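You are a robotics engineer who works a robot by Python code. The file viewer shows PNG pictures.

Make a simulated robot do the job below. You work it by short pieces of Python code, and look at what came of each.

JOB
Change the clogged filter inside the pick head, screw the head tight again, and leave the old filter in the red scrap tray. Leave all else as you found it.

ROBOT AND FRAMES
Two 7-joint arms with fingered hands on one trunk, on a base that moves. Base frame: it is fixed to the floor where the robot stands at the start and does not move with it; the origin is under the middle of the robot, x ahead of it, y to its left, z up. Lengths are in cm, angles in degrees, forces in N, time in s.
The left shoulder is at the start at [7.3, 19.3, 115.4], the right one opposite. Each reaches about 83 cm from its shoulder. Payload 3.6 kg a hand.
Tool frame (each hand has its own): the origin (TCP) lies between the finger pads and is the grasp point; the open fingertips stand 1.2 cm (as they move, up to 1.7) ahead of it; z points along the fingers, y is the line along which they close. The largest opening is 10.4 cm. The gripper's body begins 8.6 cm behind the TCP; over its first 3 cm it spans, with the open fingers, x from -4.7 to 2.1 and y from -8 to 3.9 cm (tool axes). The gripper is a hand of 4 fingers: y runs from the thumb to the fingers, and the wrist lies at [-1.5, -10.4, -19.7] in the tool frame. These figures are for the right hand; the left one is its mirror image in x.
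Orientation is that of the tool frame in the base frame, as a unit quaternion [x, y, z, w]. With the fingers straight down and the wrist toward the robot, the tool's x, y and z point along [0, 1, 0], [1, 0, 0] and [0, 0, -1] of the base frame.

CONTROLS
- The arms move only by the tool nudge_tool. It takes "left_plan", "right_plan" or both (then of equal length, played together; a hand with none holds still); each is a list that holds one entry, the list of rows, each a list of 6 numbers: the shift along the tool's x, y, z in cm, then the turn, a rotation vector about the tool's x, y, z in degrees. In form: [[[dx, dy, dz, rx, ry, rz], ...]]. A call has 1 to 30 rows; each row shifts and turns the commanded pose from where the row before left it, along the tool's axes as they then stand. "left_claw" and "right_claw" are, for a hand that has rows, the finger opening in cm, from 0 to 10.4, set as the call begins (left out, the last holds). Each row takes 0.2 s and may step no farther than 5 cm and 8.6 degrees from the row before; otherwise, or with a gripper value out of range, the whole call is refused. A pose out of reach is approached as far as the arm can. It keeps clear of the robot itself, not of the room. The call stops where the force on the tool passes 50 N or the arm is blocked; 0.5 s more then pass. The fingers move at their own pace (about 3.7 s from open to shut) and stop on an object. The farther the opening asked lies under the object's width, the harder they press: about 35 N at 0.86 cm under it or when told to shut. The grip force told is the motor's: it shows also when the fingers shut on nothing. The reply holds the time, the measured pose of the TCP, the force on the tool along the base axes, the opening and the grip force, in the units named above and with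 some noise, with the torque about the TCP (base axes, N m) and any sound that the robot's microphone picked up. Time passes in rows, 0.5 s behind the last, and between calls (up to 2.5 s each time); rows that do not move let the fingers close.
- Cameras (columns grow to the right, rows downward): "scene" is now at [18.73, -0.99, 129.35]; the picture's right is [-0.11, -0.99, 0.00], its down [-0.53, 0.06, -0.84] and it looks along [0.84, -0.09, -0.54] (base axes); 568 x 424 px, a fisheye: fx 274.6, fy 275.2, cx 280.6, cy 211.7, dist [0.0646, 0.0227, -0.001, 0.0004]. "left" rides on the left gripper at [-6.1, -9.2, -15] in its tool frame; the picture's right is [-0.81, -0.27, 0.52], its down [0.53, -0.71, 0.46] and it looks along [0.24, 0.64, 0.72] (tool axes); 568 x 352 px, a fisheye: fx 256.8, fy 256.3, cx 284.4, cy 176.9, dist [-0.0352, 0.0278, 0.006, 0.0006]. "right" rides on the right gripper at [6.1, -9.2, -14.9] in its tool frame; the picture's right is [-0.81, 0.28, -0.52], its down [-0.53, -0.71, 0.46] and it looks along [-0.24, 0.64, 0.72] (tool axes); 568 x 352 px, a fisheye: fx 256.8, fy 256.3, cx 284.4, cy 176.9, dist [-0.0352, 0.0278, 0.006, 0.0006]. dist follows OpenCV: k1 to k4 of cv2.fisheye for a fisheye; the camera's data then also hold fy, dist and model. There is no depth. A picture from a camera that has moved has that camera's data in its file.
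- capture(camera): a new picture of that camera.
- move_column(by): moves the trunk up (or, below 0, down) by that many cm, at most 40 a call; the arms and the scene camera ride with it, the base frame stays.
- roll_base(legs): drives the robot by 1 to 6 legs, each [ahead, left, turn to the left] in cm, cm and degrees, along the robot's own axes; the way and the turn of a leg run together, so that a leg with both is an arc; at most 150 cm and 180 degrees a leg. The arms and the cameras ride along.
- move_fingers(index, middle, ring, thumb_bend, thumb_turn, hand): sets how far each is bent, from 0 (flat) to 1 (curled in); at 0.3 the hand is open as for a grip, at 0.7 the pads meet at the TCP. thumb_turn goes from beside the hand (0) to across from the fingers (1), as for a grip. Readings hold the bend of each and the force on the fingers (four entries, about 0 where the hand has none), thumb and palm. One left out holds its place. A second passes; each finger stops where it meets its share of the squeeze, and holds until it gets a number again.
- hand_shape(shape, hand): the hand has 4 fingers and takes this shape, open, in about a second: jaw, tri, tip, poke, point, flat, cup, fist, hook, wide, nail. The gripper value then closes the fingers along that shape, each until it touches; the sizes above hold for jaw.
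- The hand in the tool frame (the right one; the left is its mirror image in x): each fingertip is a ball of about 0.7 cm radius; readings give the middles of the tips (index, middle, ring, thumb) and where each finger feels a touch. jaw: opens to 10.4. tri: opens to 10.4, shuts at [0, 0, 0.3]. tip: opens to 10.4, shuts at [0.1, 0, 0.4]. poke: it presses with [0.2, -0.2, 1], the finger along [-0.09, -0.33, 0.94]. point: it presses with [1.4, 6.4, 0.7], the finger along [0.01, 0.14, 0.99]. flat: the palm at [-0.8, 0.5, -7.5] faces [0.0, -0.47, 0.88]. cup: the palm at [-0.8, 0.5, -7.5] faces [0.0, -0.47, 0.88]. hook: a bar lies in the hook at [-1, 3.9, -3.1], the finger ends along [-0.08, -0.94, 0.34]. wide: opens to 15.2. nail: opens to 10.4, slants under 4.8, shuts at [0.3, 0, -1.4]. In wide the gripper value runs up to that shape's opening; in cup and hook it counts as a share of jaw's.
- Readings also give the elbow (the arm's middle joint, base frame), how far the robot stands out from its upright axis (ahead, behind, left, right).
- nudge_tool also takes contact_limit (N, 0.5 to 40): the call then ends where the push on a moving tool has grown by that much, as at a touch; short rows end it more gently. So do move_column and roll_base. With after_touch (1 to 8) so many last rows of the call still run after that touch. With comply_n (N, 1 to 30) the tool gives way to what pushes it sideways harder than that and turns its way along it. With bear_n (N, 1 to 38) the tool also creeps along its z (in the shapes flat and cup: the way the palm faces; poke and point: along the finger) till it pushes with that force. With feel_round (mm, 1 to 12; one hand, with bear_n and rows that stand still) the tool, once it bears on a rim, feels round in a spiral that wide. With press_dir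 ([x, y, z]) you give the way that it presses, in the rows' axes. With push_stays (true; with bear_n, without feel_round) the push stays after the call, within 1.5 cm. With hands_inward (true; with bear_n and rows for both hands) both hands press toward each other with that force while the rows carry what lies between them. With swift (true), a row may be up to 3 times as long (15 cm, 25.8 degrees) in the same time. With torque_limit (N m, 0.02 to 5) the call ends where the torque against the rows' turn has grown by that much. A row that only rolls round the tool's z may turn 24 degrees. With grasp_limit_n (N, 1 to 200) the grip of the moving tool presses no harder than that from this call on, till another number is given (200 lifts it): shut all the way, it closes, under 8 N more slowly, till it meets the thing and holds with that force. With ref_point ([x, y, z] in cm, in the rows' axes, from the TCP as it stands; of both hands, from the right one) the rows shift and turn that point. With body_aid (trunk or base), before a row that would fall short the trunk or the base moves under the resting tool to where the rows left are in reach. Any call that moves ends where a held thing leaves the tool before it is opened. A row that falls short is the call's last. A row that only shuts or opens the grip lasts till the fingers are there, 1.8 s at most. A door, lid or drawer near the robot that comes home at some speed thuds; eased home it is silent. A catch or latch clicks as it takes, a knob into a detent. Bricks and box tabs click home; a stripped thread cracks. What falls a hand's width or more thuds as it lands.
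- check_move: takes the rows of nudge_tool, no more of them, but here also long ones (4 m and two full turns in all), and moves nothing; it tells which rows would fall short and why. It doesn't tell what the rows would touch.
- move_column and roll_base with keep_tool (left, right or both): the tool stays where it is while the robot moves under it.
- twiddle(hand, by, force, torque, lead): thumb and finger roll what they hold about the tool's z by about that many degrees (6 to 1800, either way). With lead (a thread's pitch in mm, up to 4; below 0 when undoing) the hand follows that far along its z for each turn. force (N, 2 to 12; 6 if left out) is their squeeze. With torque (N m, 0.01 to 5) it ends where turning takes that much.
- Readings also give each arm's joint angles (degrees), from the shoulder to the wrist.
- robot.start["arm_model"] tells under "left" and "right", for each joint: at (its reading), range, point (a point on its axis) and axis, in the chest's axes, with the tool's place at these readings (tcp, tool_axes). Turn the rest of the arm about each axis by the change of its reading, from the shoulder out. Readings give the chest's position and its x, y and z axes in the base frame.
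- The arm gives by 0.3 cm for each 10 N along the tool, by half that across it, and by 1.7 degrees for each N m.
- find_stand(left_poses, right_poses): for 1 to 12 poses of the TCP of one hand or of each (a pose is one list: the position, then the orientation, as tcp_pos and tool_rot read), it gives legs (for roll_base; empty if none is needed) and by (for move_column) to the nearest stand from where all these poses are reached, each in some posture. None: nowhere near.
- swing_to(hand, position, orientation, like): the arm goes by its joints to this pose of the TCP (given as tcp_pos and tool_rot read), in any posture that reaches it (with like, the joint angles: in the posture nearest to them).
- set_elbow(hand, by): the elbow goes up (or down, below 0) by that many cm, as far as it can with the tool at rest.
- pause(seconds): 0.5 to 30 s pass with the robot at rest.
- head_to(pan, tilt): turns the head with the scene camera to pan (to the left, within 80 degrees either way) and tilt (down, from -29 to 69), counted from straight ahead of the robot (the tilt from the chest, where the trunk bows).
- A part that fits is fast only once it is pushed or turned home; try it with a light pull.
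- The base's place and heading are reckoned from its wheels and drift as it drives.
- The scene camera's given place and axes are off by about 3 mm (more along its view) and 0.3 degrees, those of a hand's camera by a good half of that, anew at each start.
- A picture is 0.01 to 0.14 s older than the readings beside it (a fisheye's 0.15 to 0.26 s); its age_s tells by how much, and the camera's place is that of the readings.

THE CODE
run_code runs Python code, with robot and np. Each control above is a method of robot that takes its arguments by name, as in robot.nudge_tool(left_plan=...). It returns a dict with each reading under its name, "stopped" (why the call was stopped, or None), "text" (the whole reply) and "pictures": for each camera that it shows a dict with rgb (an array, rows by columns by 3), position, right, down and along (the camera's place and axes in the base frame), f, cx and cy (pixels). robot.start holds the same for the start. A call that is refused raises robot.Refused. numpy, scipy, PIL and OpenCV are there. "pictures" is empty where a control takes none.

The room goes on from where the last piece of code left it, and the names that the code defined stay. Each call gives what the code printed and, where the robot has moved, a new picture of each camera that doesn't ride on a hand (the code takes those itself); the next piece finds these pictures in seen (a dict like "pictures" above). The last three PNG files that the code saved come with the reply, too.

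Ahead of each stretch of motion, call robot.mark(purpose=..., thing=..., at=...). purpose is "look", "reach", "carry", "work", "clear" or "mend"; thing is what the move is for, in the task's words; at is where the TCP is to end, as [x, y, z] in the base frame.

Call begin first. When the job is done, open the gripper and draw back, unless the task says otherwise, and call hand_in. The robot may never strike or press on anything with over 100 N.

Request:
begin()

```text
The code runs in /workdir/runs/start0.
t: 0.0
left_tcp_pos: [46.61, 13.23, 114.6]
left_tool_rot: [0.707, 0.707, 0.0, 0.0]
left_wrist_force: [0.7, -0.2, 0.8]
left_wrist_torque: [-0.01, -0.04, 0.0]
left_opening: 10.35
left_grasp_force: 0.1
left_shape: jaw
left_bend: [0.3, 0.3, 0.3, 0.3, 0.97]
left_finger forces: [0.0, 0.1, 0.1, 0.1, 0.0, 0.0]
left_fingertips: [[-0.66, 5.81, 0.33], [1.14, 5.89, 0.38], [2.8, 5.94, 0.05], [-0.07, -5.84, 0.26]]
left_joint angles: [121.2, 41.9, -52.3, 120.7, 73.3, -112.8, 66.9]
left_elbow: [32.35, 38.39, 118.33]
right_tcp_pos: [45.77, -19.48, 108.96]
right_tool_rot: [0.707, 0.708, 0.0, 0.0]
right_wrist_force: [0.6, 0.5, 0.0]
right_wrist_torque: [0.03, -0.03, 0.0]
right_opening: 10.39
right_grasp_force: 0.0
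right_shape: jaw
right_bend: [0.3, 0.3, 0.3, 0.3, 0.97]
right_finger forces: [0.0, 0.0, 0.0, 0.0, 0.1, 0.1]
right_fingertips: [[0.65, 5.8, 0.24], [-1.06, 5.9, 0.41], [-2.75, 5.87, 0.06], [-0.05, -5.89, 0.22]]
right_joint angles: [101.4, 52.4, -38.6, 129.5, -112.3, 110.7, -121.5]
right_elbow: [27.49, -42.96, 111.4]
trunk travel left (down, up): [-38.8, 14.8]
robot x, y, heading: [0.01, 0.04, -0.1]
stands out: [54.2, 26.2, 45.9, 50.4]
chest position: [5.42, 0.04, 116.38]
chest axes: [[0.873, 0.0, -0.4877], [0.0, 1.0, 0.0], [0.4877, 0.0, 0.873]]
head pan, tilt: [-6.4, 32.4]
at 0 s; pictures: scene
```

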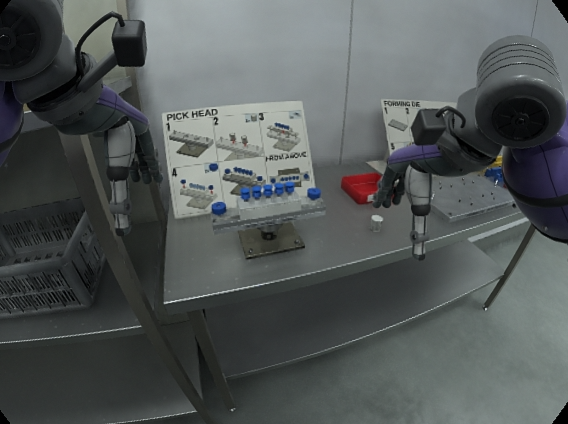

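```python
from PIL import Image
import cv2, json
print({k:(v if k not in('pictures','text') else '...') for k,v in robot.start.items()})
def save(p,name,box=None,s=3):
    im=Image.fromarray(np.asarray(p['rgb'],dtype=np.uint8))
    if box: im=im.crop(box)
    im=im.resize((int(im.width*s),int(im.height*s)),Image.BICUBIC); im.save(name)
r=robot.capture(camera='scene'); print(r.keys())
S0=r['pictures']['scene']; print({k:v for k,v in S0.items() if k!='rgb'})
save(S0,'s0.png',(150,90,410,280),5)
L0=robot.capture(camera='left')['pictures']['left']; R0=robot.capture(camera='right')['pictures']['right']
save(L0,'l0.png',s=2);save(R0,'r0.png',s=2)
```

```text
{'stopped': None, 'text': '...', 't': 0.0, 'left_tcp_pos': [46.61, 13.23, 114.6], 'left_tool_rot': [0.707, 0.707, 0.0, 0.0], 'left_wrist_force': [0.7, -0.2, 0.8], 'left_wrist_torque': [-0.01, -0.04, 0.0], 'left_opening': 10.35, 'left_grasp_force': 0.1, 'left_shape': 'jaw', 'left_bend': [0.3, 0.3, 0.3, 0.3, 0.97], 'left_finger forces': [0.0, 0.1, 0.1, 0.1, 0.0, 0.0], 'left_fingertips': [[-0.66, 5.81, 0.33], [1.14, 5.89, 0.38], [2.8, 5.94, 0.05], [-0.07, -5.84, 0.26]], 'left_joint angles': [121.2, 41.9, -52.3, 120.7, 73.3, -112.8, 66.9], 'left_elbow': [32.35, 38.39, 118.33], 'right_tcp_pos': [45.77, -19.48, 108.96], 'right_tool_rot': [0.707, 0.708, 0.0, 0.0], 'right_wrist_force': [0.6, 0.5, 0.0], 'right_wrist_torque': [0.03, -0.03, 0.0], 'right_opening': 10.39, 'right_grasp_force': 0.0, 'right_shape': 'jaw', 'right_bend': [0.3, 0.3, 0.3, 0.3, 0.97], 'right_finger forces': [0.0, 0.0, 0.0, 0.0, 0.1, 0.1], 'right_fingertips': [[0.65, 5.8, 0.24], [-1.06, 5.9, 0.41], [-2.75, 5.87, 0.06], [-0.05, -5.89, 0.22]], 'right_joint angles': [101.4, 52.4, -38.6, 129.5, -112.3, 110.7, -121.5], 'right_elbow': [27.49, -42.96, 111.4], 'trunk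 travel left (down, up)': [-38.8, 14.8], 'robot x, y, heading': [0.01, 0.04, -0.1], 'stands out': [54.2, 26.2, 45.9, 50.4], 'chest position': [5.42, 0.04, 116.38], 'chest axes': [[0.873, 0.0, -0.4877], [0.0, 1.0, 0.0], [0.4877, 0.0, 0.873]], 'head pan, tilt': [-6.4, 32.4], 'pictures': '...', 'arm_model': {'left': {'at': [121.23, 41.9, -52.33, 120.71, 73.28, -112.84, 66.93], 'range': [[-66.0, 170.0], [-23.0, 147.0], [-147.0, 147.0], [2.0, 144.0], [-164.0, 164.0], [-115.0, 115.0], [-172.0, 172.0]], 'point': [[2.0, 12.46, 0.0], [2.0, 19.26, 0.0], [7.96, 25.51, 3.61], [22.25, 38.38, 14.36], [22.12, 31.36, 21.01], [18.03, 14.76, 30.57], [23.07, 14.76, 28.34]], 'axis': [[0.0, -1.0, 0.0], [-0.5184, 0.0, 0.8551], [-0.6365, -0.6678, -0.3859], [0.7593, -0.4549, -0.4653], [0.2088, 0.8476, -0.4878], [-0.3717, -0.3926, -0.8413], [-0.9147, 0.0001, 0.4042]], 'slides': [False, False, False, False, False, False, False], 'tcp': [36.77, 13.26, 18.43], 'tool_axes': [[-0.0003, 1.0, -0.0008], [0.8732, 0.0006, 0.4873], [0.4873, -0.0005, -0.8732]]}, 'right': {'at': [101.37, 52.39, -38.59, 129.48, -112.32, 110.66, -121.54], 'range': [[-66.0, 170.0], [-23.0, 147.0], [-147.0, 147.0], [2.0, 144.0], [-164.0, 164.0], [-115.0, 115.0], [-172.0, 172.0]], 'point': [[2.0, -12.46, 0.0], [2.0, -19.26, 0.0], [7.6, -26.68, 1.13], [21.63, -42.87, 6.27], [22.43, -36.6, 13.58], [19.97, -20.98, 25.14], [25.01, -20.98, 22.92]], 'axis': [[0.0, -1.0, 0.0], [0.1972, 0.0, -0.9804], [0.5982, -0.7922, 0.1203], [-0.7301, -0.477, 0.4894], [-0.1255, 0.7975, 0.5901], [-0.3442, 0.5229, -0.7798], [0.9149, 0.0002, -0.4037]], 'slides': [False, False, False, False, False, False, False], 'tcp': [38.71, -19.47, 13.01], 'tool_axes': [[-0.0003, 1.0, -0.0001], [0.873, 0.0003, 0.4877], [0.4877, 0.0, -0.873]]}}}
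dict_keys(['stopped', 'text', 'taken', 'pictures'])
{'position': array([ 18.73,  -0.99, 129.35]), 'right': array([-0.1107, -0.9938,  0.    ]), 'down': array([-0.5328,  0.0594, -0.8442]), 'along': array([ 0.839 , -0.0935, -0.5361]), 'f': 274.6, 'cx': 280.6, 'cy': 211.7, 'fy': 275.2, 'dist': array([ 0.0646,  0.0227, -0.001 ,  0.0004]), 'model': 'fisheye', 'age_s': 0.22}
at 0 s; pictures: s0.png, l0.png, r0.png
```

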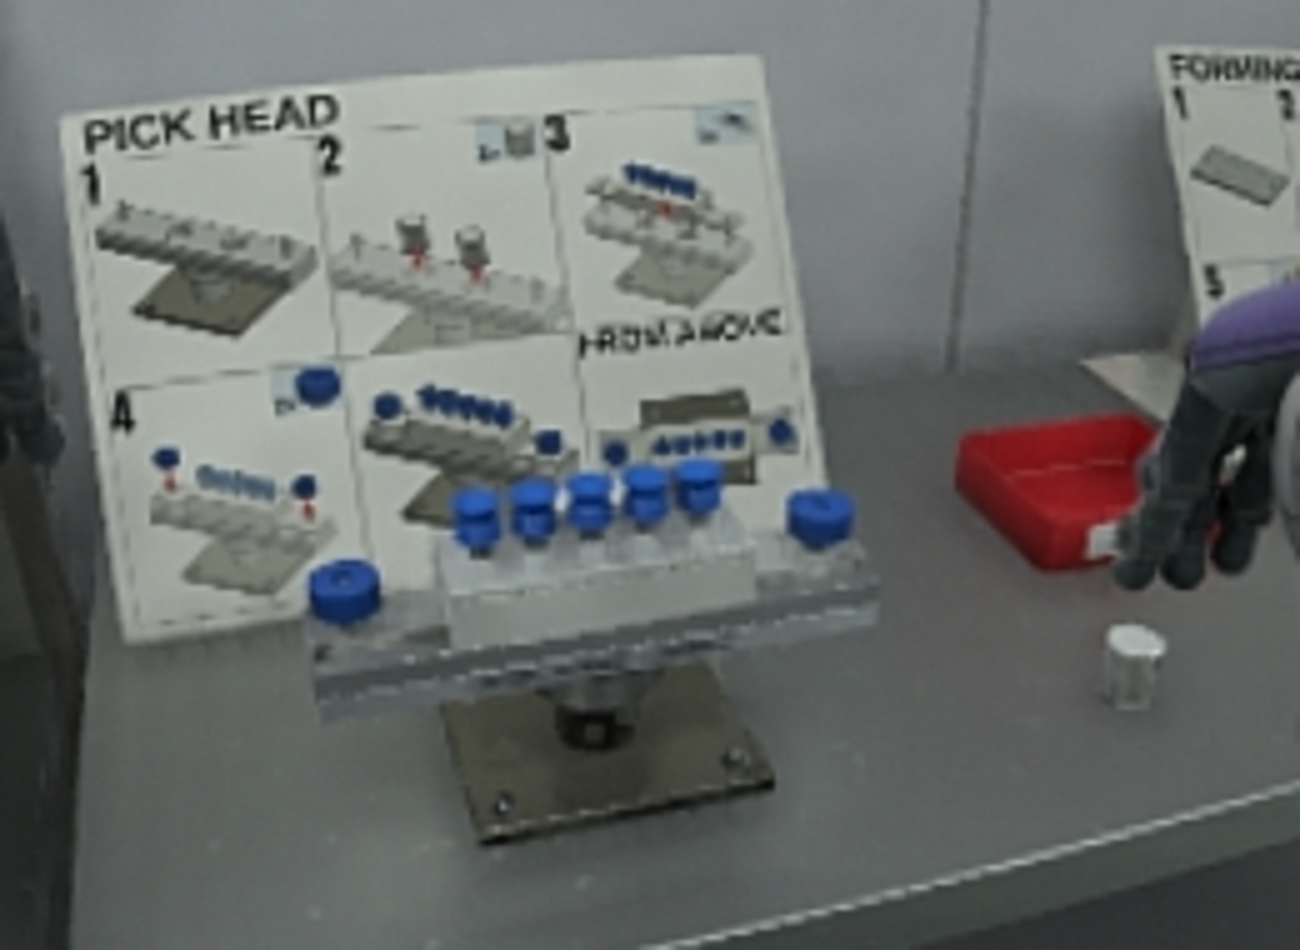

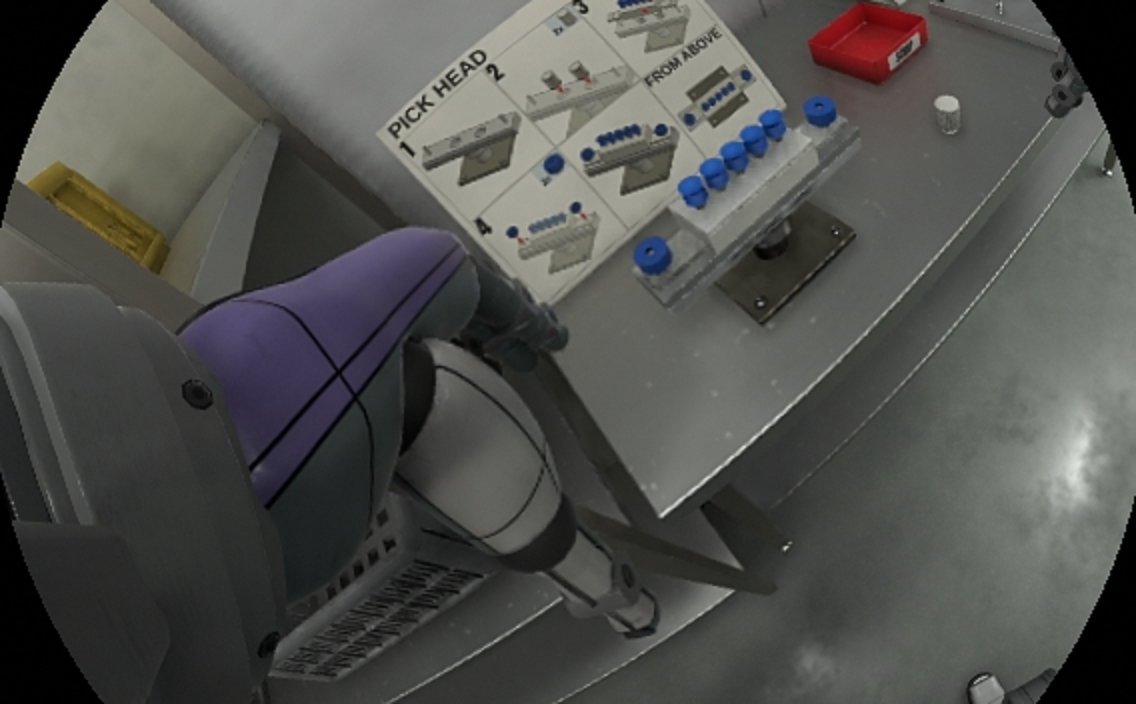

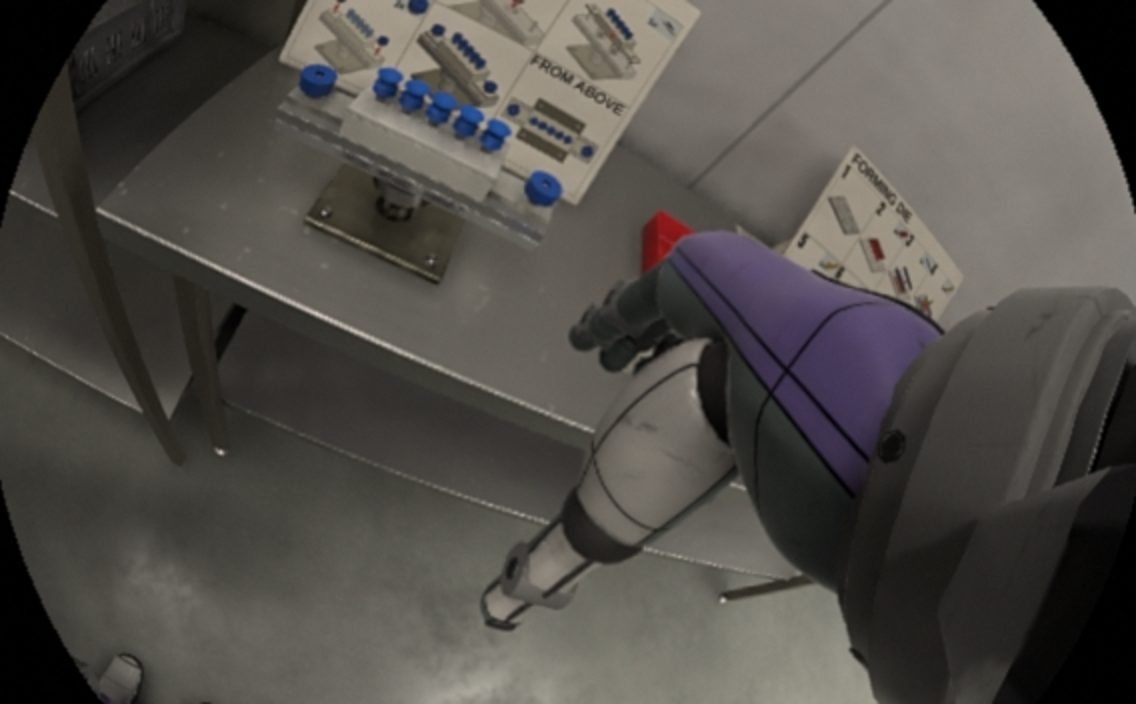

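```python
from scipy.spatial.transform import Rotation as Rot
from scipy.optimize import least_squares
def cap(cam,n=6):
    ps=[robot.capture(camera=cam)['pictures'][cam] for _ in range(n)]
    p=dict(ps[-1]); p['rgb']=np.clip(np.mean([q['rgb'].astype(float) for q in ps],0)+.5,0,255).astype(np.uint8)
    for k in ('position','right','down','along'): p[k]=np.mean([q[k] for q in ps],0)
    return p
def ray(p,u,v):
    x=(u-p['cx'])/p['f']; y=(v-p['cy'])/p['fy']; td=np.hypot(x,y); k=p['dist']; t=td
    for _ in range(20):
        t=t-(t*(1+k[0]*t**2+k[1]*t**4+k[2]*t**6+k[3]*t**8)-td)/(1+3*k[0]*t**2+5*k[1]*t**4+7*k[2]*t**6+9*k[3]*t**8)
    s=np.sin(t)/max(td,1e-9)
    d=x*s*np.array(p['right'])+y*s*np.array(p['down'])+np.cos(t)*np.array(p['along'])
    return np.array(p['position']),d/np.linalg.norm(d)
def proj(p,X):
    X=np.atleast_2d(X)-p['position']; x=X@p['right']; y=X@p['down']; z=X@p['along']
    r=np.hypot(x,y); t=np.arctan2(r,z); k=p['dist']; td=t*(1+k[0]*t**2+k[1]*t**4+k[2]*t**6+k[3]*t**8)
    return np.stack([p['cx']+p['f']*td*x/r,p['cy']+p['fy']*td*y/r],-1).squeeze()
def onz(p,u,v,z):
    o,d=ray(p,u,v); return o+d*(z-o[2])/d[2]
def tri(*obs):
    A=np.zeros((3,3));b=np.zeros(3); rs=[]
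    for p,u,v in obs:
        o,d=ray(p,u,v); M=np.eye(3)-np.outer(d,d); A+=M;b+=M@o; rs.append((o,M))
    X=np.linalg.solve(A,b); return X.round(2),[round(float(np.linalg.norm(M@(X-o))),2) for o,M in rs]
from PIL import ImageDraw
def view(p,name,box=None,s=None,pts=None,lines=None,gain=1.0,grid=True):
    a=np.clip(p['rgb'].astype(float)*gain,0,255).astype(np.uint8)
    im=Image.fromarray(a)
    if box is None: box=(0,0,im.width,im.height)
    box=[int(b) for b in box]
    im=im.crop(box)
    if s is None: s=max(1,int(min(1300/im.width,1000/im.height)))
    im=im.resize((int(im.width*s),int(im.height*s)),Image.BICUBIC); d=ImageDraw.Draw(im)
    f=lambda u,v:((u+.5-box[0])*s,(v+.5-box[1])*s)
    if grid:
        st=10 if s>=5 else (20 if s>=3 else 50)
        for u in range((box[0]//st+1)*st,box[2],st):
            x,_=f(u,0); d.line([x,0,x,8],fill=(255,255,0)); d.text((x+2,8),str(u),fill=(255,255,0))
        for v in range((box[1]//st+1)*st,box[3],st):
            _,y=f(0,v); d.line([0,y,8,y],fill=(255,255,0)); d.text((10,y-5),str(v),fill=(255,255,0))
    if pts is not None:
        for X in pts:
            x,y=f(*proj(p,np.array(X,float))); d.line([x-5,y,x+5,y],fill=(255,0,0)); d.line([x,y-5,x,y+5],fill=(255,0,0))
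    if lines is not None:
        for Ln in lines:
            uv=proj(p,np.array(Ln,float)); d.line([f(*q) for q in uv],fill=(0,255,0))
    im.save(name); print(name,'box',box,'scale',s)
S0=cap('scene');L0=cap('left');R0=cap('right')
view(L0,'a.png',(180,0,400,160),gain=1.3)
view(L0,'b.png',(305,0,505,170),gain=1.3)
view(R0,'c.png',(130,0,360,150),gain=1.4)
```

```text
a.png box [180, 0, 400, 160] scale 5
b.png box [305, 0, 505, 170] scale 5
c.png box [130, 0, 360, 150] scale 5
at 0 s; pictures: a.png, b.png, c.png
```

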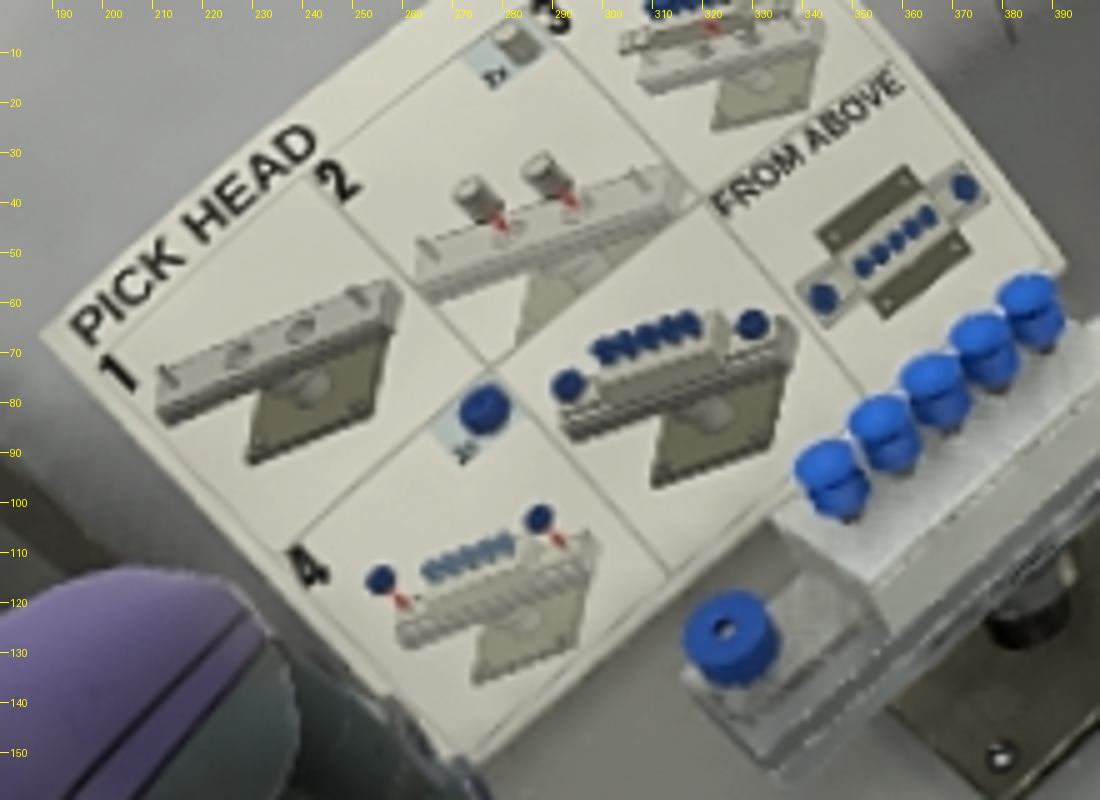

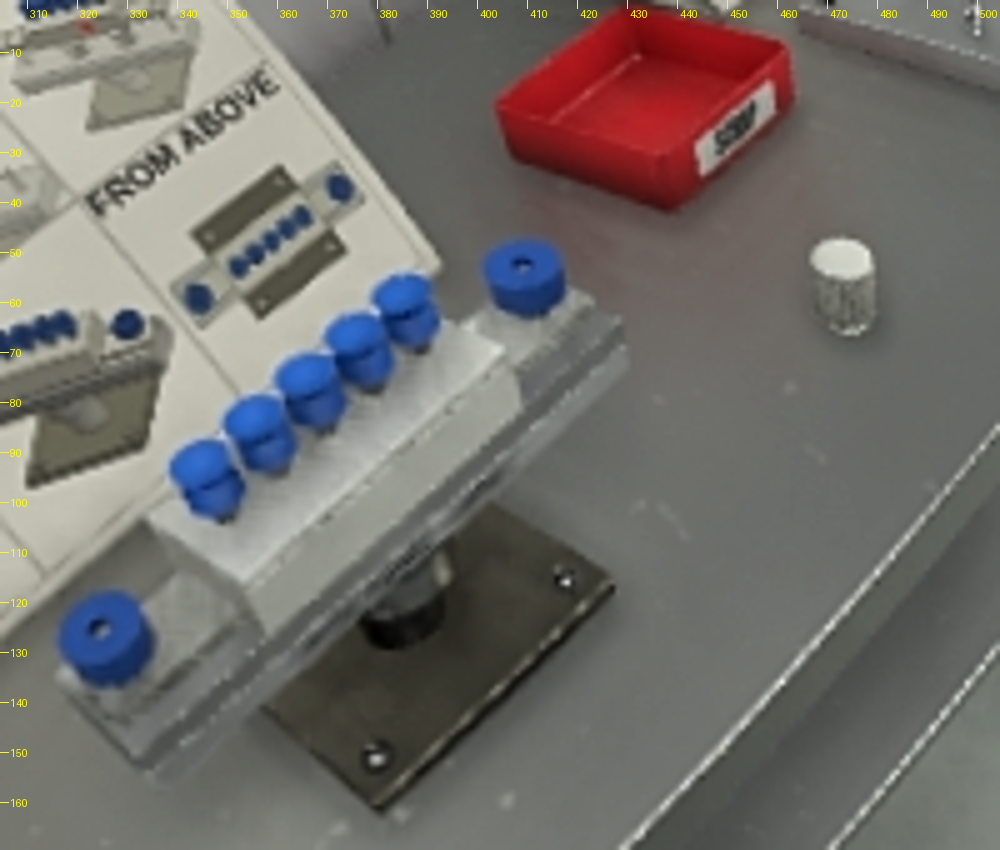

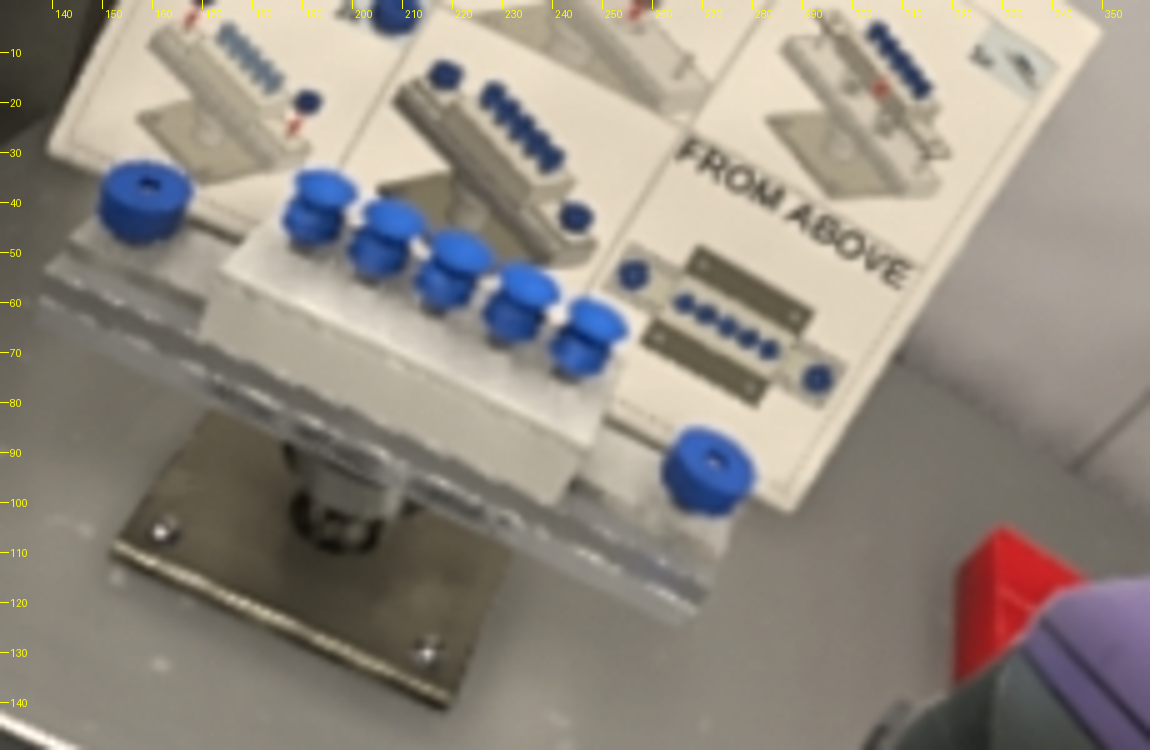

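```python
view(S0,'a.png',(200,170,400,270),gain=1.3)
view(S0,'b.png',gain=1.3,s=2)
print('nutL',tri((L0,324.5,125),(R0,159.5,36)))
print('nutR',tri((L0,409,52.3),(R0,272.7,91.3)))
print('screwL',tri((L0,380,151.3),(R0,162,105.5)))
print('screwR',tri((L0,417.5,115.3),(R0,215,129.5)))
print('plate FL',tri((L0,380.3,161),(R0,152,109)))
print('plate FR',tri((L0,427,116.5),(R0,219.5,140)))
print('block FL top',tri((L0,353,117),(R0,174,52.5)))
print('block FR top',tri((L0,405,69.5),(R0,247.3,89)))
print('cup1',tri((L0,345,92),(R0,194.7,37)))
print('cup5',tri((L0,385,58),(R0,249,63)))
```

```text
a.png box [200, 170, 400, 270] scale 6
b.png box [0, 0, 568, 424] scale 2
nutL (array([68.81,  7.23, 99.56]), [0.03, 0.03])
nutR (array([ 72.45, -14.13,  99.85]), [0.13, 0.13])
screwL (array([65.25,  1.06, 89.44]), [0.01, 0.01])
screwR (array([67.02, -9.54, 89.91]), [0.02, 0.02])
plate FL (array([63.63,  2.08, 89.09]), [0.02, 0.02])
plate FR (array([ 66.19, -11.24,  89.07]), [0.05, 0.05])
block FL top (array([66.84,  2.55, 99.58]), [0.09, 0.09])
block FR top (array([ 69.47, -10.57,  99.49]), [0.13, 0.13])
cup1 (array([ 69.75,   1.3 , 102.28]), [0.07, 0.07])
cup5 (array([ 71.39,  -8.35, 102.5 ]), [0.1, 0.1])
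at 0 s; pictures: a.png, b.png
```

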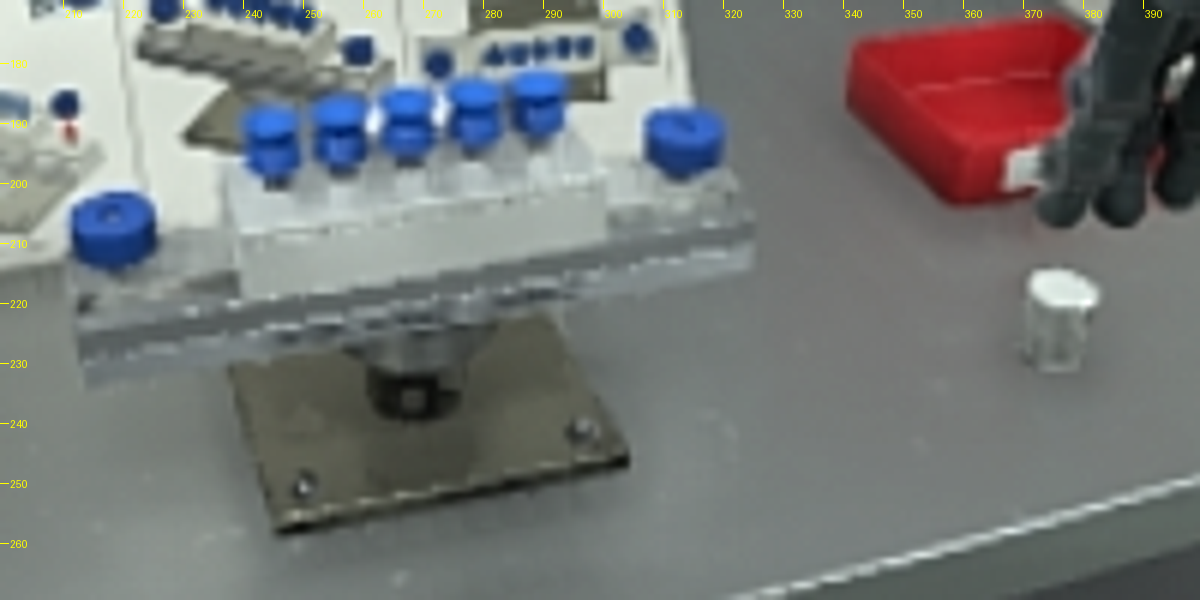

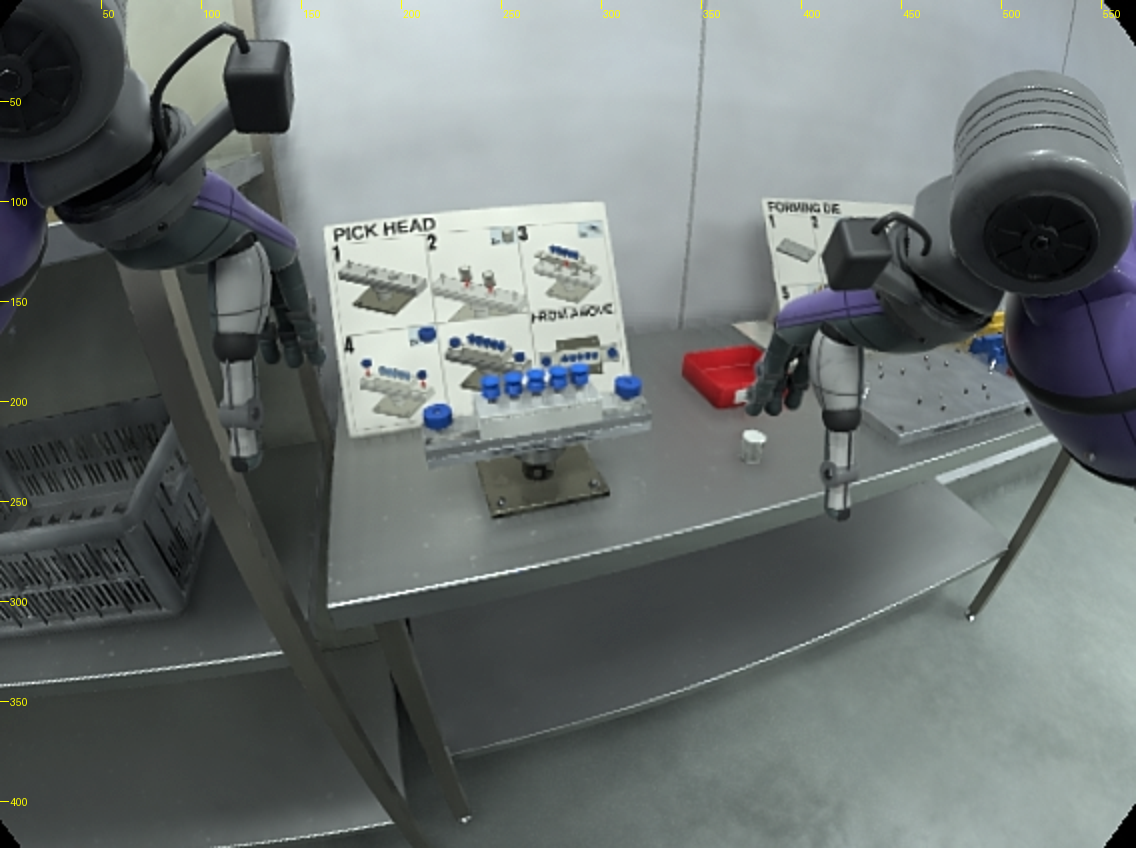

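```python
print('nutL',tri((L0,324.5,125),(R0,159.5,36),(S0,218.5,205)))
print('nutR',tri((L0,409,52.3),(R0,272.7,91.3),(S0,313.8,190.3)))
print('plate FL',tri((L0,380.3,161),(R0,152,109),(S0,245.7,257.3)))
print('plate FR',tri((L0,427,116.5),(R0,219.5,140),(S0,304.3,245.3)))
print('filter top',tri((L0,473,50.8),(S0,376.7,217.6)))
print('filter bot',tri((L0,474.5,62.5),(S0,375,228.5)))
print('table corner',tri((L0,330.5,258.5),(S0,164,303.5)))
print('sheet TL',tri((L0,187.5,66),(S0,162,113)))
print('sheet BL',tri((L0,275,153),(S0,174.5,218.5),(R0,139,30)))
print('sheet BR',tri((L0,393,53),(R0,288,102)))
print('sheet TR',tri((S0,302,101),(R0,350,6)))
print('tray FL top',tri((L0,438,29.5),(S0,358,193)))
print('tray BL top',tri((L0,404,20),(S0,341.5,177)))
for uv in [(461,8),(429,0)]: print(onz(L0,*uv,92))
for uv in [(164,303.5),(300,273),(400,249),(520,216),(167,220),(340,164),(450,222),(435,207)]: print(uv,onz(S0,*uv,88.7).round(1))
for n,p in (('L',L0),('R',R0)): print(n,p['position'])
```

```text
nutL (array([68.46,  6.92, 99.96]), [0.31, 0.15, 0.39])
nutR (array([ 72.26, -14.22, 100.11]), [0.19, 0.27, 0.36])
plate FL (array([63.39,  1.88, 89.54]), [0.26, 0.08, 0.31])
plate FR (array([ 65.9 , -11.33,  89.58]), [0.32, 0.09, 0.39])
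filter top (array([ 71.57, -31.25,  91.95]), [0.16, 0.16])
filter bot (array([ 71.17, -31.22,  88.84]), [0.18, 0.18])
table corner (array([52.28, 17.97, 88.76]), [0.37, 0.37])
sheet TL (array([ 99.37,  25.11, 114.13]), [0.33, 0.33])
sheet BL (array([80.1 , 20.56, 89.91]), [0.29, 0.2, 0.29])
sheet BR (array([ 88.77, -19.03,  88.8 ]), [0.06, 0.06])
sheet TR (array([ 99.7 , -16.26, 115.15]), [0.33, 0.33])
tray FL top (array([ 80.94, -29.33,  94.22]), [0.06, 0.06])
tray BL top (array([ 94.12, -28.75,  92.7 ]), [0.11, 0.11])
[ 86.81338837 -44.44402447  92.        ]
[ 98.07219245 -42.52620396  92.        ]
(164, 303.5) [52.4 17.6 88.7]
(300, 273) [58.5 -9.5 88.7]
(400, 249) [ 62.7 -34.5  88.7]
(520, 216) [ 70.8 -87.2  88.7]
(167, 220) [81.6 23.5 88.7]
(340, 164) [114.3 -35.   88.7]
(450, 222) [ 71.5 -56.   88.7]
(435, 207) [ 79.7 -56.   88.7]
L [ 37.42   7.1  129.57]
R [ 36.43 -13.34 123.89]
at 0 s; pictures: none, as the robot has not moved
```

```python
for p,uvs in ((S0,[(72,140),(90,200),(145,300),(205,410)]),(R0,[(28,60),(48,140),(88,228)]),(L0,[(280,195),(320,255),(50,130),(15,102)])):
    for uv in uvs:
        o,d=ray(p,*uv); print(uv,o[:2],'az',np.degrees(np.arctan2(d[1],d[0])).round(1),'el',np.degrees(np.arcsin(d[2])).round(1),onz(p,*uv,0).round(1))
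view(S0,'a.png',(0,0,240,424),gain=1.6,s=2.4)
view(L0,'b.png',gain=1.6,s=2.2)
view(R0,'c.png',gain=1.8,s=2.2)
```

```text
(72, 140) [18.73 -0.99] az 35.7 el -11.3 [545.9 377.8   0. ]
(90, 200) [18.73 -0.99] az 36.1 el -22.8 [267.8 180.3   0. ]
(145, 300) [18.73 -0.99] az 33.3 el -44.4 [129.   71.5   0. ]
(205, 410) [18.73 -0.99] az 33.8 el -68.1 [62. 28.  0.]
(28, 60) [ 36.43 -13.34] az 65.3 el -35.9 [108.1 142.4   0. ]
(48, 140) [ 36.43 -13.34] az 66.1 el -51.7 [76.  76.2  0. ]
(88, 228) [ 36.43 -13.34] az 66.2 el -71.2 [53.4 25.3  0. ]
(280, 195) [37.42  7.1 ] az 26.2 el -48.3 [140.8  58.1   0. ]
(320, 255) [37.42  7.1 ] az 38.1 el -63.1 [89.1 47.5  0. ]
(50, 130) [37.42  7.1 ] az 44.5 el 2.8 [-1857.  -1855.7     0. ]
(15, 102) [37.42  7.1 ] az 43.8 el 11.8 [-409.2 -421.8    0. ]
a.png box [0, 0, 240, 424] scale 2.4
b.png box [0, 0, 568, 352] scale 2.2
c.png box [0, 0, 568, 352] scale 2.2
at 0 s; pictures: a.png, b.png, c.png
```

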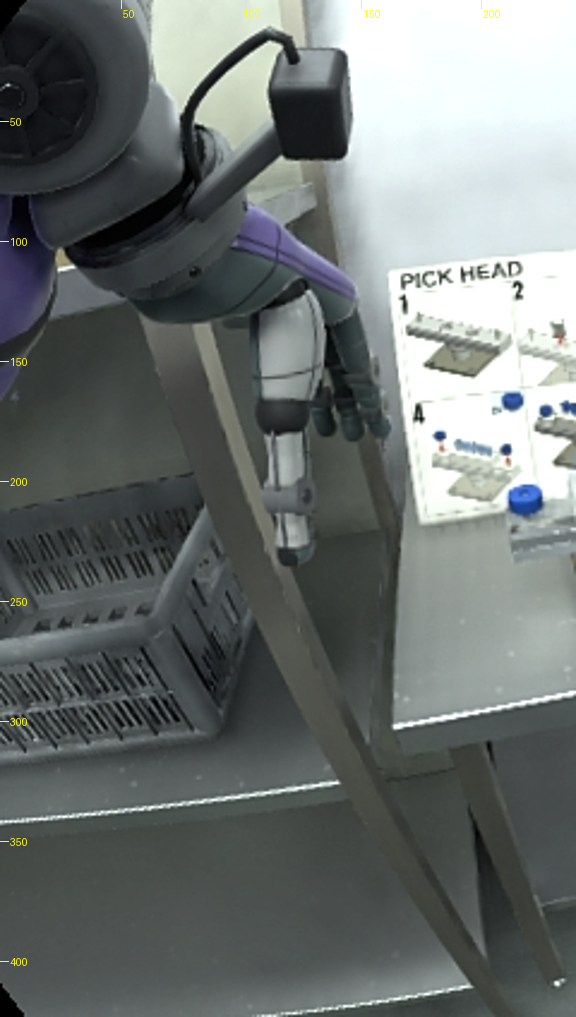

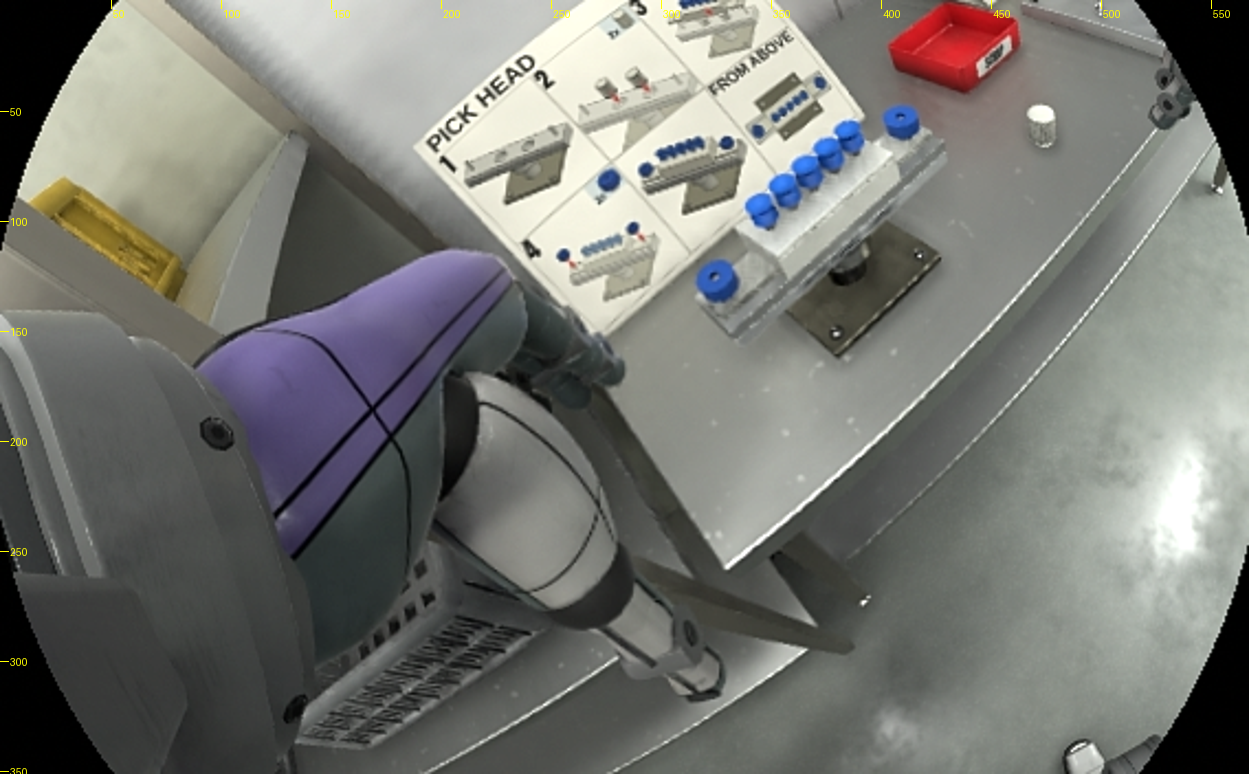

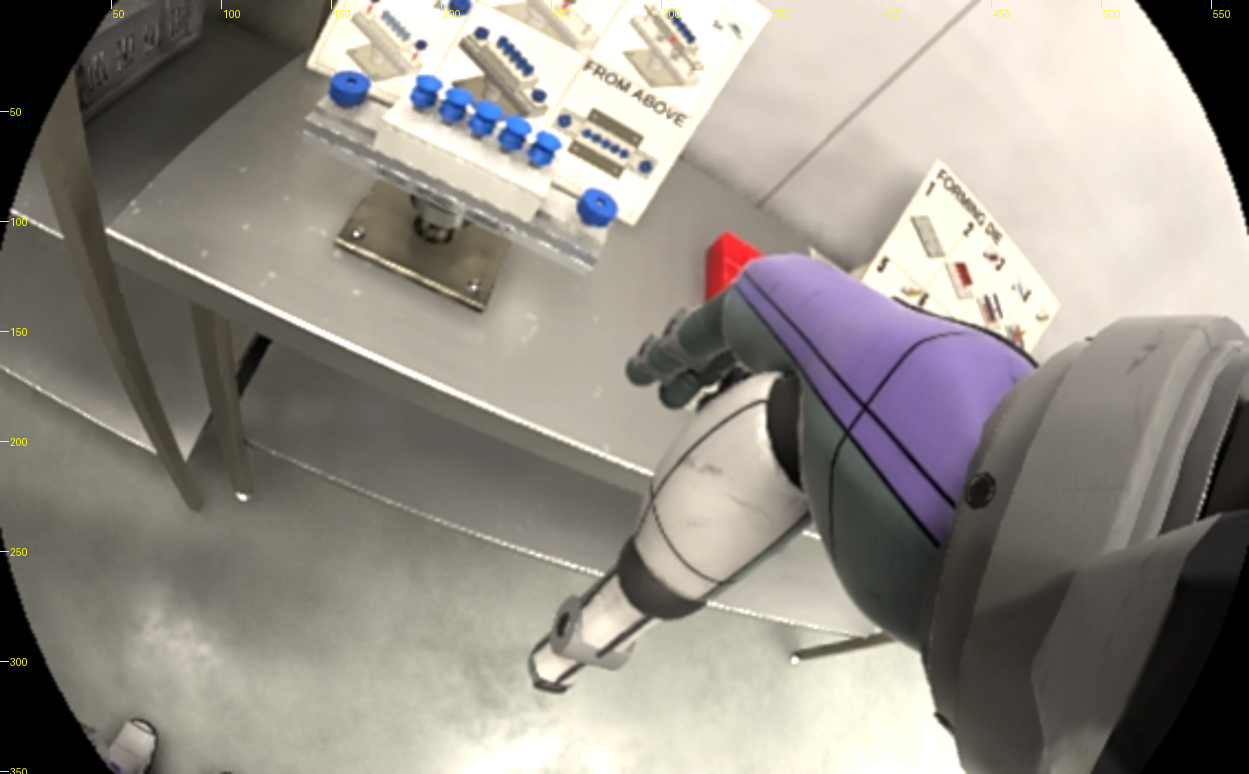

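```python
AM=robot.start['arm_model']
def fk(h,q):
    m=AM[h]; R=np.eye(3); t=np.zeros(3); pts=[]
    for i in range(7):
        p=np.array(m['point'][i]); a=np.array(m['axis'][i]); pts.append(R@p+t)
        Ri=Rot.from_rotvec(a/np.linalg.norm(a)*np.radians(q[i]-m['at'][i])).as_matrix()
        t=t+R@(p-Ri@p); R=R@Ri
    return R@np.array(m['tcp'])+t, R@np.array(m['tool_axes']).T, np.array(pts)
def Rz(a): return Rot.from_euler('z',a,degrees=True).as_matrix()
RD=np.array([[0,1,0],[1,0,0],[0,0,-1.]])
def Rdown(yaw,pitch=0): return Rz(yaw)@Rot.from_euler('y',-pitch,degrees=True).as_matrix()@RD
CP=np.array(robot.start['chest position']); CR=np.array(robot.start['chest axes']).T
def ik(h,base,P,R,q0=None):
    B=Rz(base[2]); b=np.array([base[0],base[1],0]); Rc=B@CR; pc=B@CP+b
    Pc=Rc.T@(np.array(P)-pc); Rt=Rc.T@R
    q0=np.array(AM[h]['at'] if q0 is None else q0); rg=np.array(AM[h]['range'])
    def f(q):
        p,r,_=fk(h,q); return np.r_[p-Pc,Rot.from_matrix(r.T@Rt).as_rotvec()*30,(q-q0)*0.003]
    s=least_squares(f,np.clip(q0,rg[:,0]+.1,rg[:,1]-.1),bounds=(rg[:,0],rg[:,1]))
    pts=fk(h,s.x)[2]@Rc.T+pc
    return s.x,np.linalg.norm(s.fun[:6]),pts
def segd(a,b,p):
    t=np.clip((p-a)@(b-a)/((b-a)@(b-a)),0,1); return np.linalg.norm(a+t*(b-a)-p)
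post=np.array([51.5,21.2])
for base in [(0,0,0),(14,-20,10),(16,-28,10),(16,-28,20),(20,-35,25),(18,-35,15)]:
    print(base)
    for h,P,yaw in [('left',(68.8,7.2,99),10),('left',(68.8,7.2,99),30),('left',(70.6,-3.4,98.3),10),('left',(60.5,6.5,89.7),25),('right',(72.4,-14.1,99),30),('right',(70,0,98),45),('right',(88,-36,96),20),('right',(71.4,-31.2,91),30)]:
        q,e,pts=ik(h,base,P,Rdown(yaw))
        print('  ',h,P,yaw,'err %.2f'%e,q.round(0),'elb',pts[3].round(0),'w',pts[5].round(0),'post %.1f'%min(segd(pts[i][:2],pts[i+1][:2],post) for i in range(3,6)))
for X in [(20,-60,0),(0,-60,0),(30,-80,0),(10,-80,0),(50,-70,0),(30,-70,100),(0,-70,100)]:
    print(X,proj(L0,np.array(X,float)).round(),proj(R0,np.array(X,float)).round(),proj(S0,np.array(X,float)).round())
print(onz(R0,64,328,5),onz(L0,490,337,5))
```

```text
(0, 0, 0)
   left (68.8, 7.2, 99) 10 err 0.00 [113.  18. -72.  69.  47. -83.  57.] elb [ 38.  26. 113.] w [ 58.   7. 119.] post 4.3
   left (68.8, 7.2, 99) 30 err 0.00 [115.  12. -75.  62.  43. -92.  75.] elb [ 38.  23. 114.] w [ 59.   3. 119.] post 6.0
   left (70.6, -3.4, 98.3) 10 err 0.01 [116.  -3. -76.  45.  47. -77.  57.] elb [ 38.  15. 115.] w [ 60.  -4. 118.] post 11.9
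   left (60.5, 6.5, 89.7) 25 err 0.00 [102.  22. -77.  90.  37. -95.  87.] elb [ 36.  28. 107.] w [ 50.   3. 109.] post 8.4
   right (72.4, -14.1, 99) 30 err 2.84 [ 126.   30.  -97.   63.  -90.   51. -172.] elb [ 36. -32. 118.] w [ 61. -19. 118.] post 41.0
   right (70, 0, 98) 45 err 3.78 [ 125.   18.  -97.   64.  -90.   49. -172.] elb [ 38. -26. 118.] w [ 60.  -7. 117.] post 28.5
   right (88, -36, 96) 20 err 15.05 [ 123.   31. -109.   41.  -90.   33. -172.] elb [ 35. -33. 116.] w [ 64. -31. 113.] post 53.9
   right (71.4, -31.2, 91) 30 err 7.55 [ 128.   46. -117.   73.  -90.   33. -172.] elb [ 30. -40. 118.] w [ 57. -32. 110.] post 53.0
(14, -20, 10)
   left (68.8, 7.2, 99) 10 err 0.00 [104.  46. -64. 105.  53. -85.  52.] elb [ 37.  25. 110.] w [ 58.   7. 119.] post 5.2
   left (68.8, 7.2, 99) 30 err 0.00 [106.  41. -67. 104.  47. -97.  72.] elb [ 39.  23. 111.] w [ 59.   3. 119.] post 5.7
   left (70.6, -3.4, 98.3) 10 err 0.00 [107.  30. -69. 101.  48. -90.  63.] elb [ 43.  18. 110.] w [ 60.  -4. 118.] post 7.8
   left (60.5, 6.5, 89.7) 25 err 0.00 [ 92.  52. -70. 124.  39. -91.  80.] elb [ 33.  26. 107.] w [ 50.   3. 109.] post 10.3
   right (72.4, -14.1, 99) 30 err 0.00 [  99.   27.  -56.   99. -130.   87. -142.] elb [ 54. -45. 107.] w [ 64. -21. 119.] post 43.0
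   right (70, 0, 98) 45 err 0.00 [ 103.    8.  -62.   82. -129.   80. -151.] elb [ 55. -34. 108.] w [ 64.  -8. 118.] post 30.9
   right (88, -36, 96) 20 err 0.01 [ 106.   41.  -63.   62. -112.   64. -172.] elb [ 52. -52. 111.] w [ 79. -41. 116.] post 67.9
   right (71.4, -31.2, 91) 30 err 0.00 [  79.   56.  -47.  111. -123.   71. -155.] elb [ 45. -59. 104.] w [ 63. -38. 111.] post 59.1
(16, -28, 10)
   left (68.8, 7.2, 99) 10 err 0.00 [101.  57. -60. 105.  59. -79.  43.] elb [ 34.  20. 111.] w [ 58.   7. 119.] post 8.1
   left (68.8, 7.2, 99) 30 err 0.00 [104.  53. -63. 106.  50. -91.  64.] elb [ 36.  19. 111.] w [ 59.   3. 119.] post 9.0
   left (70.6, -3.4, 98.3) 10 err 0.00 [104.  43. -65. 106.  52. -87.  56.] elb [ 40.  16. 110.] w [ 60.  -4. 118.] post 10.9
   left (60.5, 6.5, 89.7) 25 err 0.00 [ 90.  67. -69. 124.  43. -79.  73.] elb [ 28.  22. 109.] w [ 50.   3. 109.] post 13.3
   right (72.4, -14.1, 99) 30 err 0.00 [ 102.   16.  -61.   93. -134.   88. -135.] elb [ 57. -46. 108.] w [ 64. -21. 119.] post 43.0
   right (70, 0, 98) 45 err 0.00 [ 106.   -5.  -65.   69. -132.   77. -148.] elb [ 55. -35. 110.] w [ 64.  -8. 118.] post 30.9
   right (88, -36, 96) 20 err 0.00 [ 100.   33.  -52.   70. -127.   73. -163.] elb [ 55. -56. 108.] w [ 79. -41. 116.] post 67.9
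   right (71.4, -31.2, 91) 30 err 0.00 [  84.   45.  -54.  113. -131.   78. -144.] elb [ 50. -62. 103.] w [ 63. -38. 111.] post 59.1
(16, -28, 20)
   left (68.8, 7.2, 99) 10 err 0.00 [105.  41. -63.  96.  57. -79.  39.] elb [ 33.  18. 110.] w [ 58.   7. 119.] post 8.9
   left (68.8, 7.2, 99) 30 err 0.00 [107.  37. -67.  97.  49. -89.  61.] elb [ 35.  17. 111.] w [ 59.   3. 119.] post 10.1
   left (70.6, -3.4, 98.3) 10 err 0.00 [107.  28. -69.  97.  51. -84.  52.] elb [ 38.  14. 110.] w [ 60.  -4. 118.] post 12.4
   left (60.5, 6.5, 89.7) 25 err 0.00 [ 93.  51. -69. 117.  41. -82.  67.] elb [ 27.  21. 107.] w [ 50.   3. 109.] post 13.9
   right (72.4, -14.1, 99) 30 err 0.00 [  99.   29.  -57.  103. -133.   92. -132.] elb [ 59. -47. 107.] w [ 64. -21. 119.] post 43.0
   right (70, 0, 98) 45 err 0.00 [ 104.    9.  -63.   82. -133.   82. -143.] elb [ 59. -35. 108.] w [ 64.  -8. 118.] post 30.9
   right (88, -36, 96) 20 err 0.00 [  93.   49.  -46.   81. -125.   74. -159.] elb [ 56. -57. 107.] w [ 79. -41. 116.] post 67.9
   right (71.4, -31.2, 91) 30 err 0.00 [  77.   61.  -48.  121. -129.   74. -138.] elb [ 51. -64. 105.] w [ 63. -38. 111.] post 59.1
(20, -35, 25)
   left (68.8, 7.2, 99) 10 err 0.00 [103.  44. -61.  94.  61. -76.  29.] elb [ 31.  14. 110.] w [ 58.   7. 119.] post 11.2
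   left (68.8, 7.2, 99) 30 err 0.00 [106.  41. -65.  96.  51. -85.  53.] elb [ 33.  13. 111.] w [ 59.   3. 119.] post 12.8
   left (70.6, -3.4, 98.3) 10 err 0.00 [105.  34. -66. 100.  54. -81.  45.] elb [ 36.  11. 110.] w [ 60.  -4. 118.] post 15.1
   left (60.5, 6.5, 89.7) 25 err 0.00 [ 92.  57. -68. 115.  46. -74.  58.] elb [ 24.  15. 107.] w [ 50.   3. 109.] post 16.0
   right (72.4, -14.1, 99) 30 err 0.00 [ 100.   25.  -60.  105. -137.   97. -122.] elb [ 65. -47. 107.] w [ 64. -21. 119.] post 43.1
   right (70, 0, 98) 45 err 0.00 [ 105.    4.  -65.   78. -136.   84. -136.] elb [ 62. -36. 109.] w [ 64.  -8. 118.] post 30.9
   right (88, -36, 96) 20 err 0.00 [  90.   53.  -47.   95. -129.   79. -144.] elb [ 62. -63. 107.] w [ 79. -41. 116.] post 67.9
   right (71.4, -31.2, 91) 30 err 0.00 [  77.   57.  -51.  129. -136.   83. -125.] elb [ 59. -66. 104.] w [ 63. -38. 111.] post 59.1
(18, -35, 15)
   left (68.8, 7.2, 99) 10 err 0.00 [101.  57. -58.  97.  63. -75.  31.] elb [ 31.  14. 111.] w [ 58.   7. 119.] post 10.9
   left (68.8, 7.2, 99) 30 err 0.00 [103.  54. -62. 100.  53. -85.  55.] elb [ 33.  14. 111.] w [ 59.   3. 119.] post 12.4
   left (70.6, -3.4, 98.3) 10 err 0.00 [103.  46. -63. 104.  55. -82.  47.] elb [ 37.  11. 110.] w [ 60.  -4. 118.] post 14.5
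   left (60.5, 6.5, 89.7) 25 err 0.00 [ 91.  70. -68. 118.  47. -71.  62.] elb [ 24.  16. 110.] w [ 50.   3. 109.] post 15.7
   right (72.4, -14.1, 99) 30 err 0.00 [ 104.   11.  -64.   91. -137.   91. -129.] elb [ 60. -47. 108.] w [ 64. -21. 119.] post 43.1
   right (70, 0, 98) 45 err 0.01 [ 108.  -11.  -66.   60. -134.   76. -145.] elb [ 56. -36. 111.] w [ 64.  -8. 118.] post 30.9
   right (88, -36, 96) 20 err 0.00 [  98.   35.  -53.   79. -131.   77. -151.] elb [ 59. -60. 107.] w [ 79. -41. 116.] post 67.9
   right (71.4, -31.2, 91) 30 err 0.00 [  85.   42.  -57.  117. -137.   83. -133.] elb [ 55. -64. 103.] w [ 63. -38. 111.] post 59.1
(20, -60, 0) [559. 255.] [218. 376.] [427. 475.]
(0, -60, 0) [582. 290.] [205. 411.] [445. 525.]
(30, -80, 0) [573. 214.] [261. 369.] [458. 438.]
(10, -80, 0) [598. 246.] [249. 403.] [477. 482.]
(50, -70, 0) [537. 195.] [256. 329.] [422. 404.]
(30, -70, 100) [764.  43.] [451. 416.] [624. 287.]
(0, -70, 100) [963. 170.] [424. 575.] [750. 416.]
[ 9.49484891 10.42964214  5.        ] [  9.31286041 -10.55159798   5.        ]
at 0 s; pictures: none, as the robot has not moved
```

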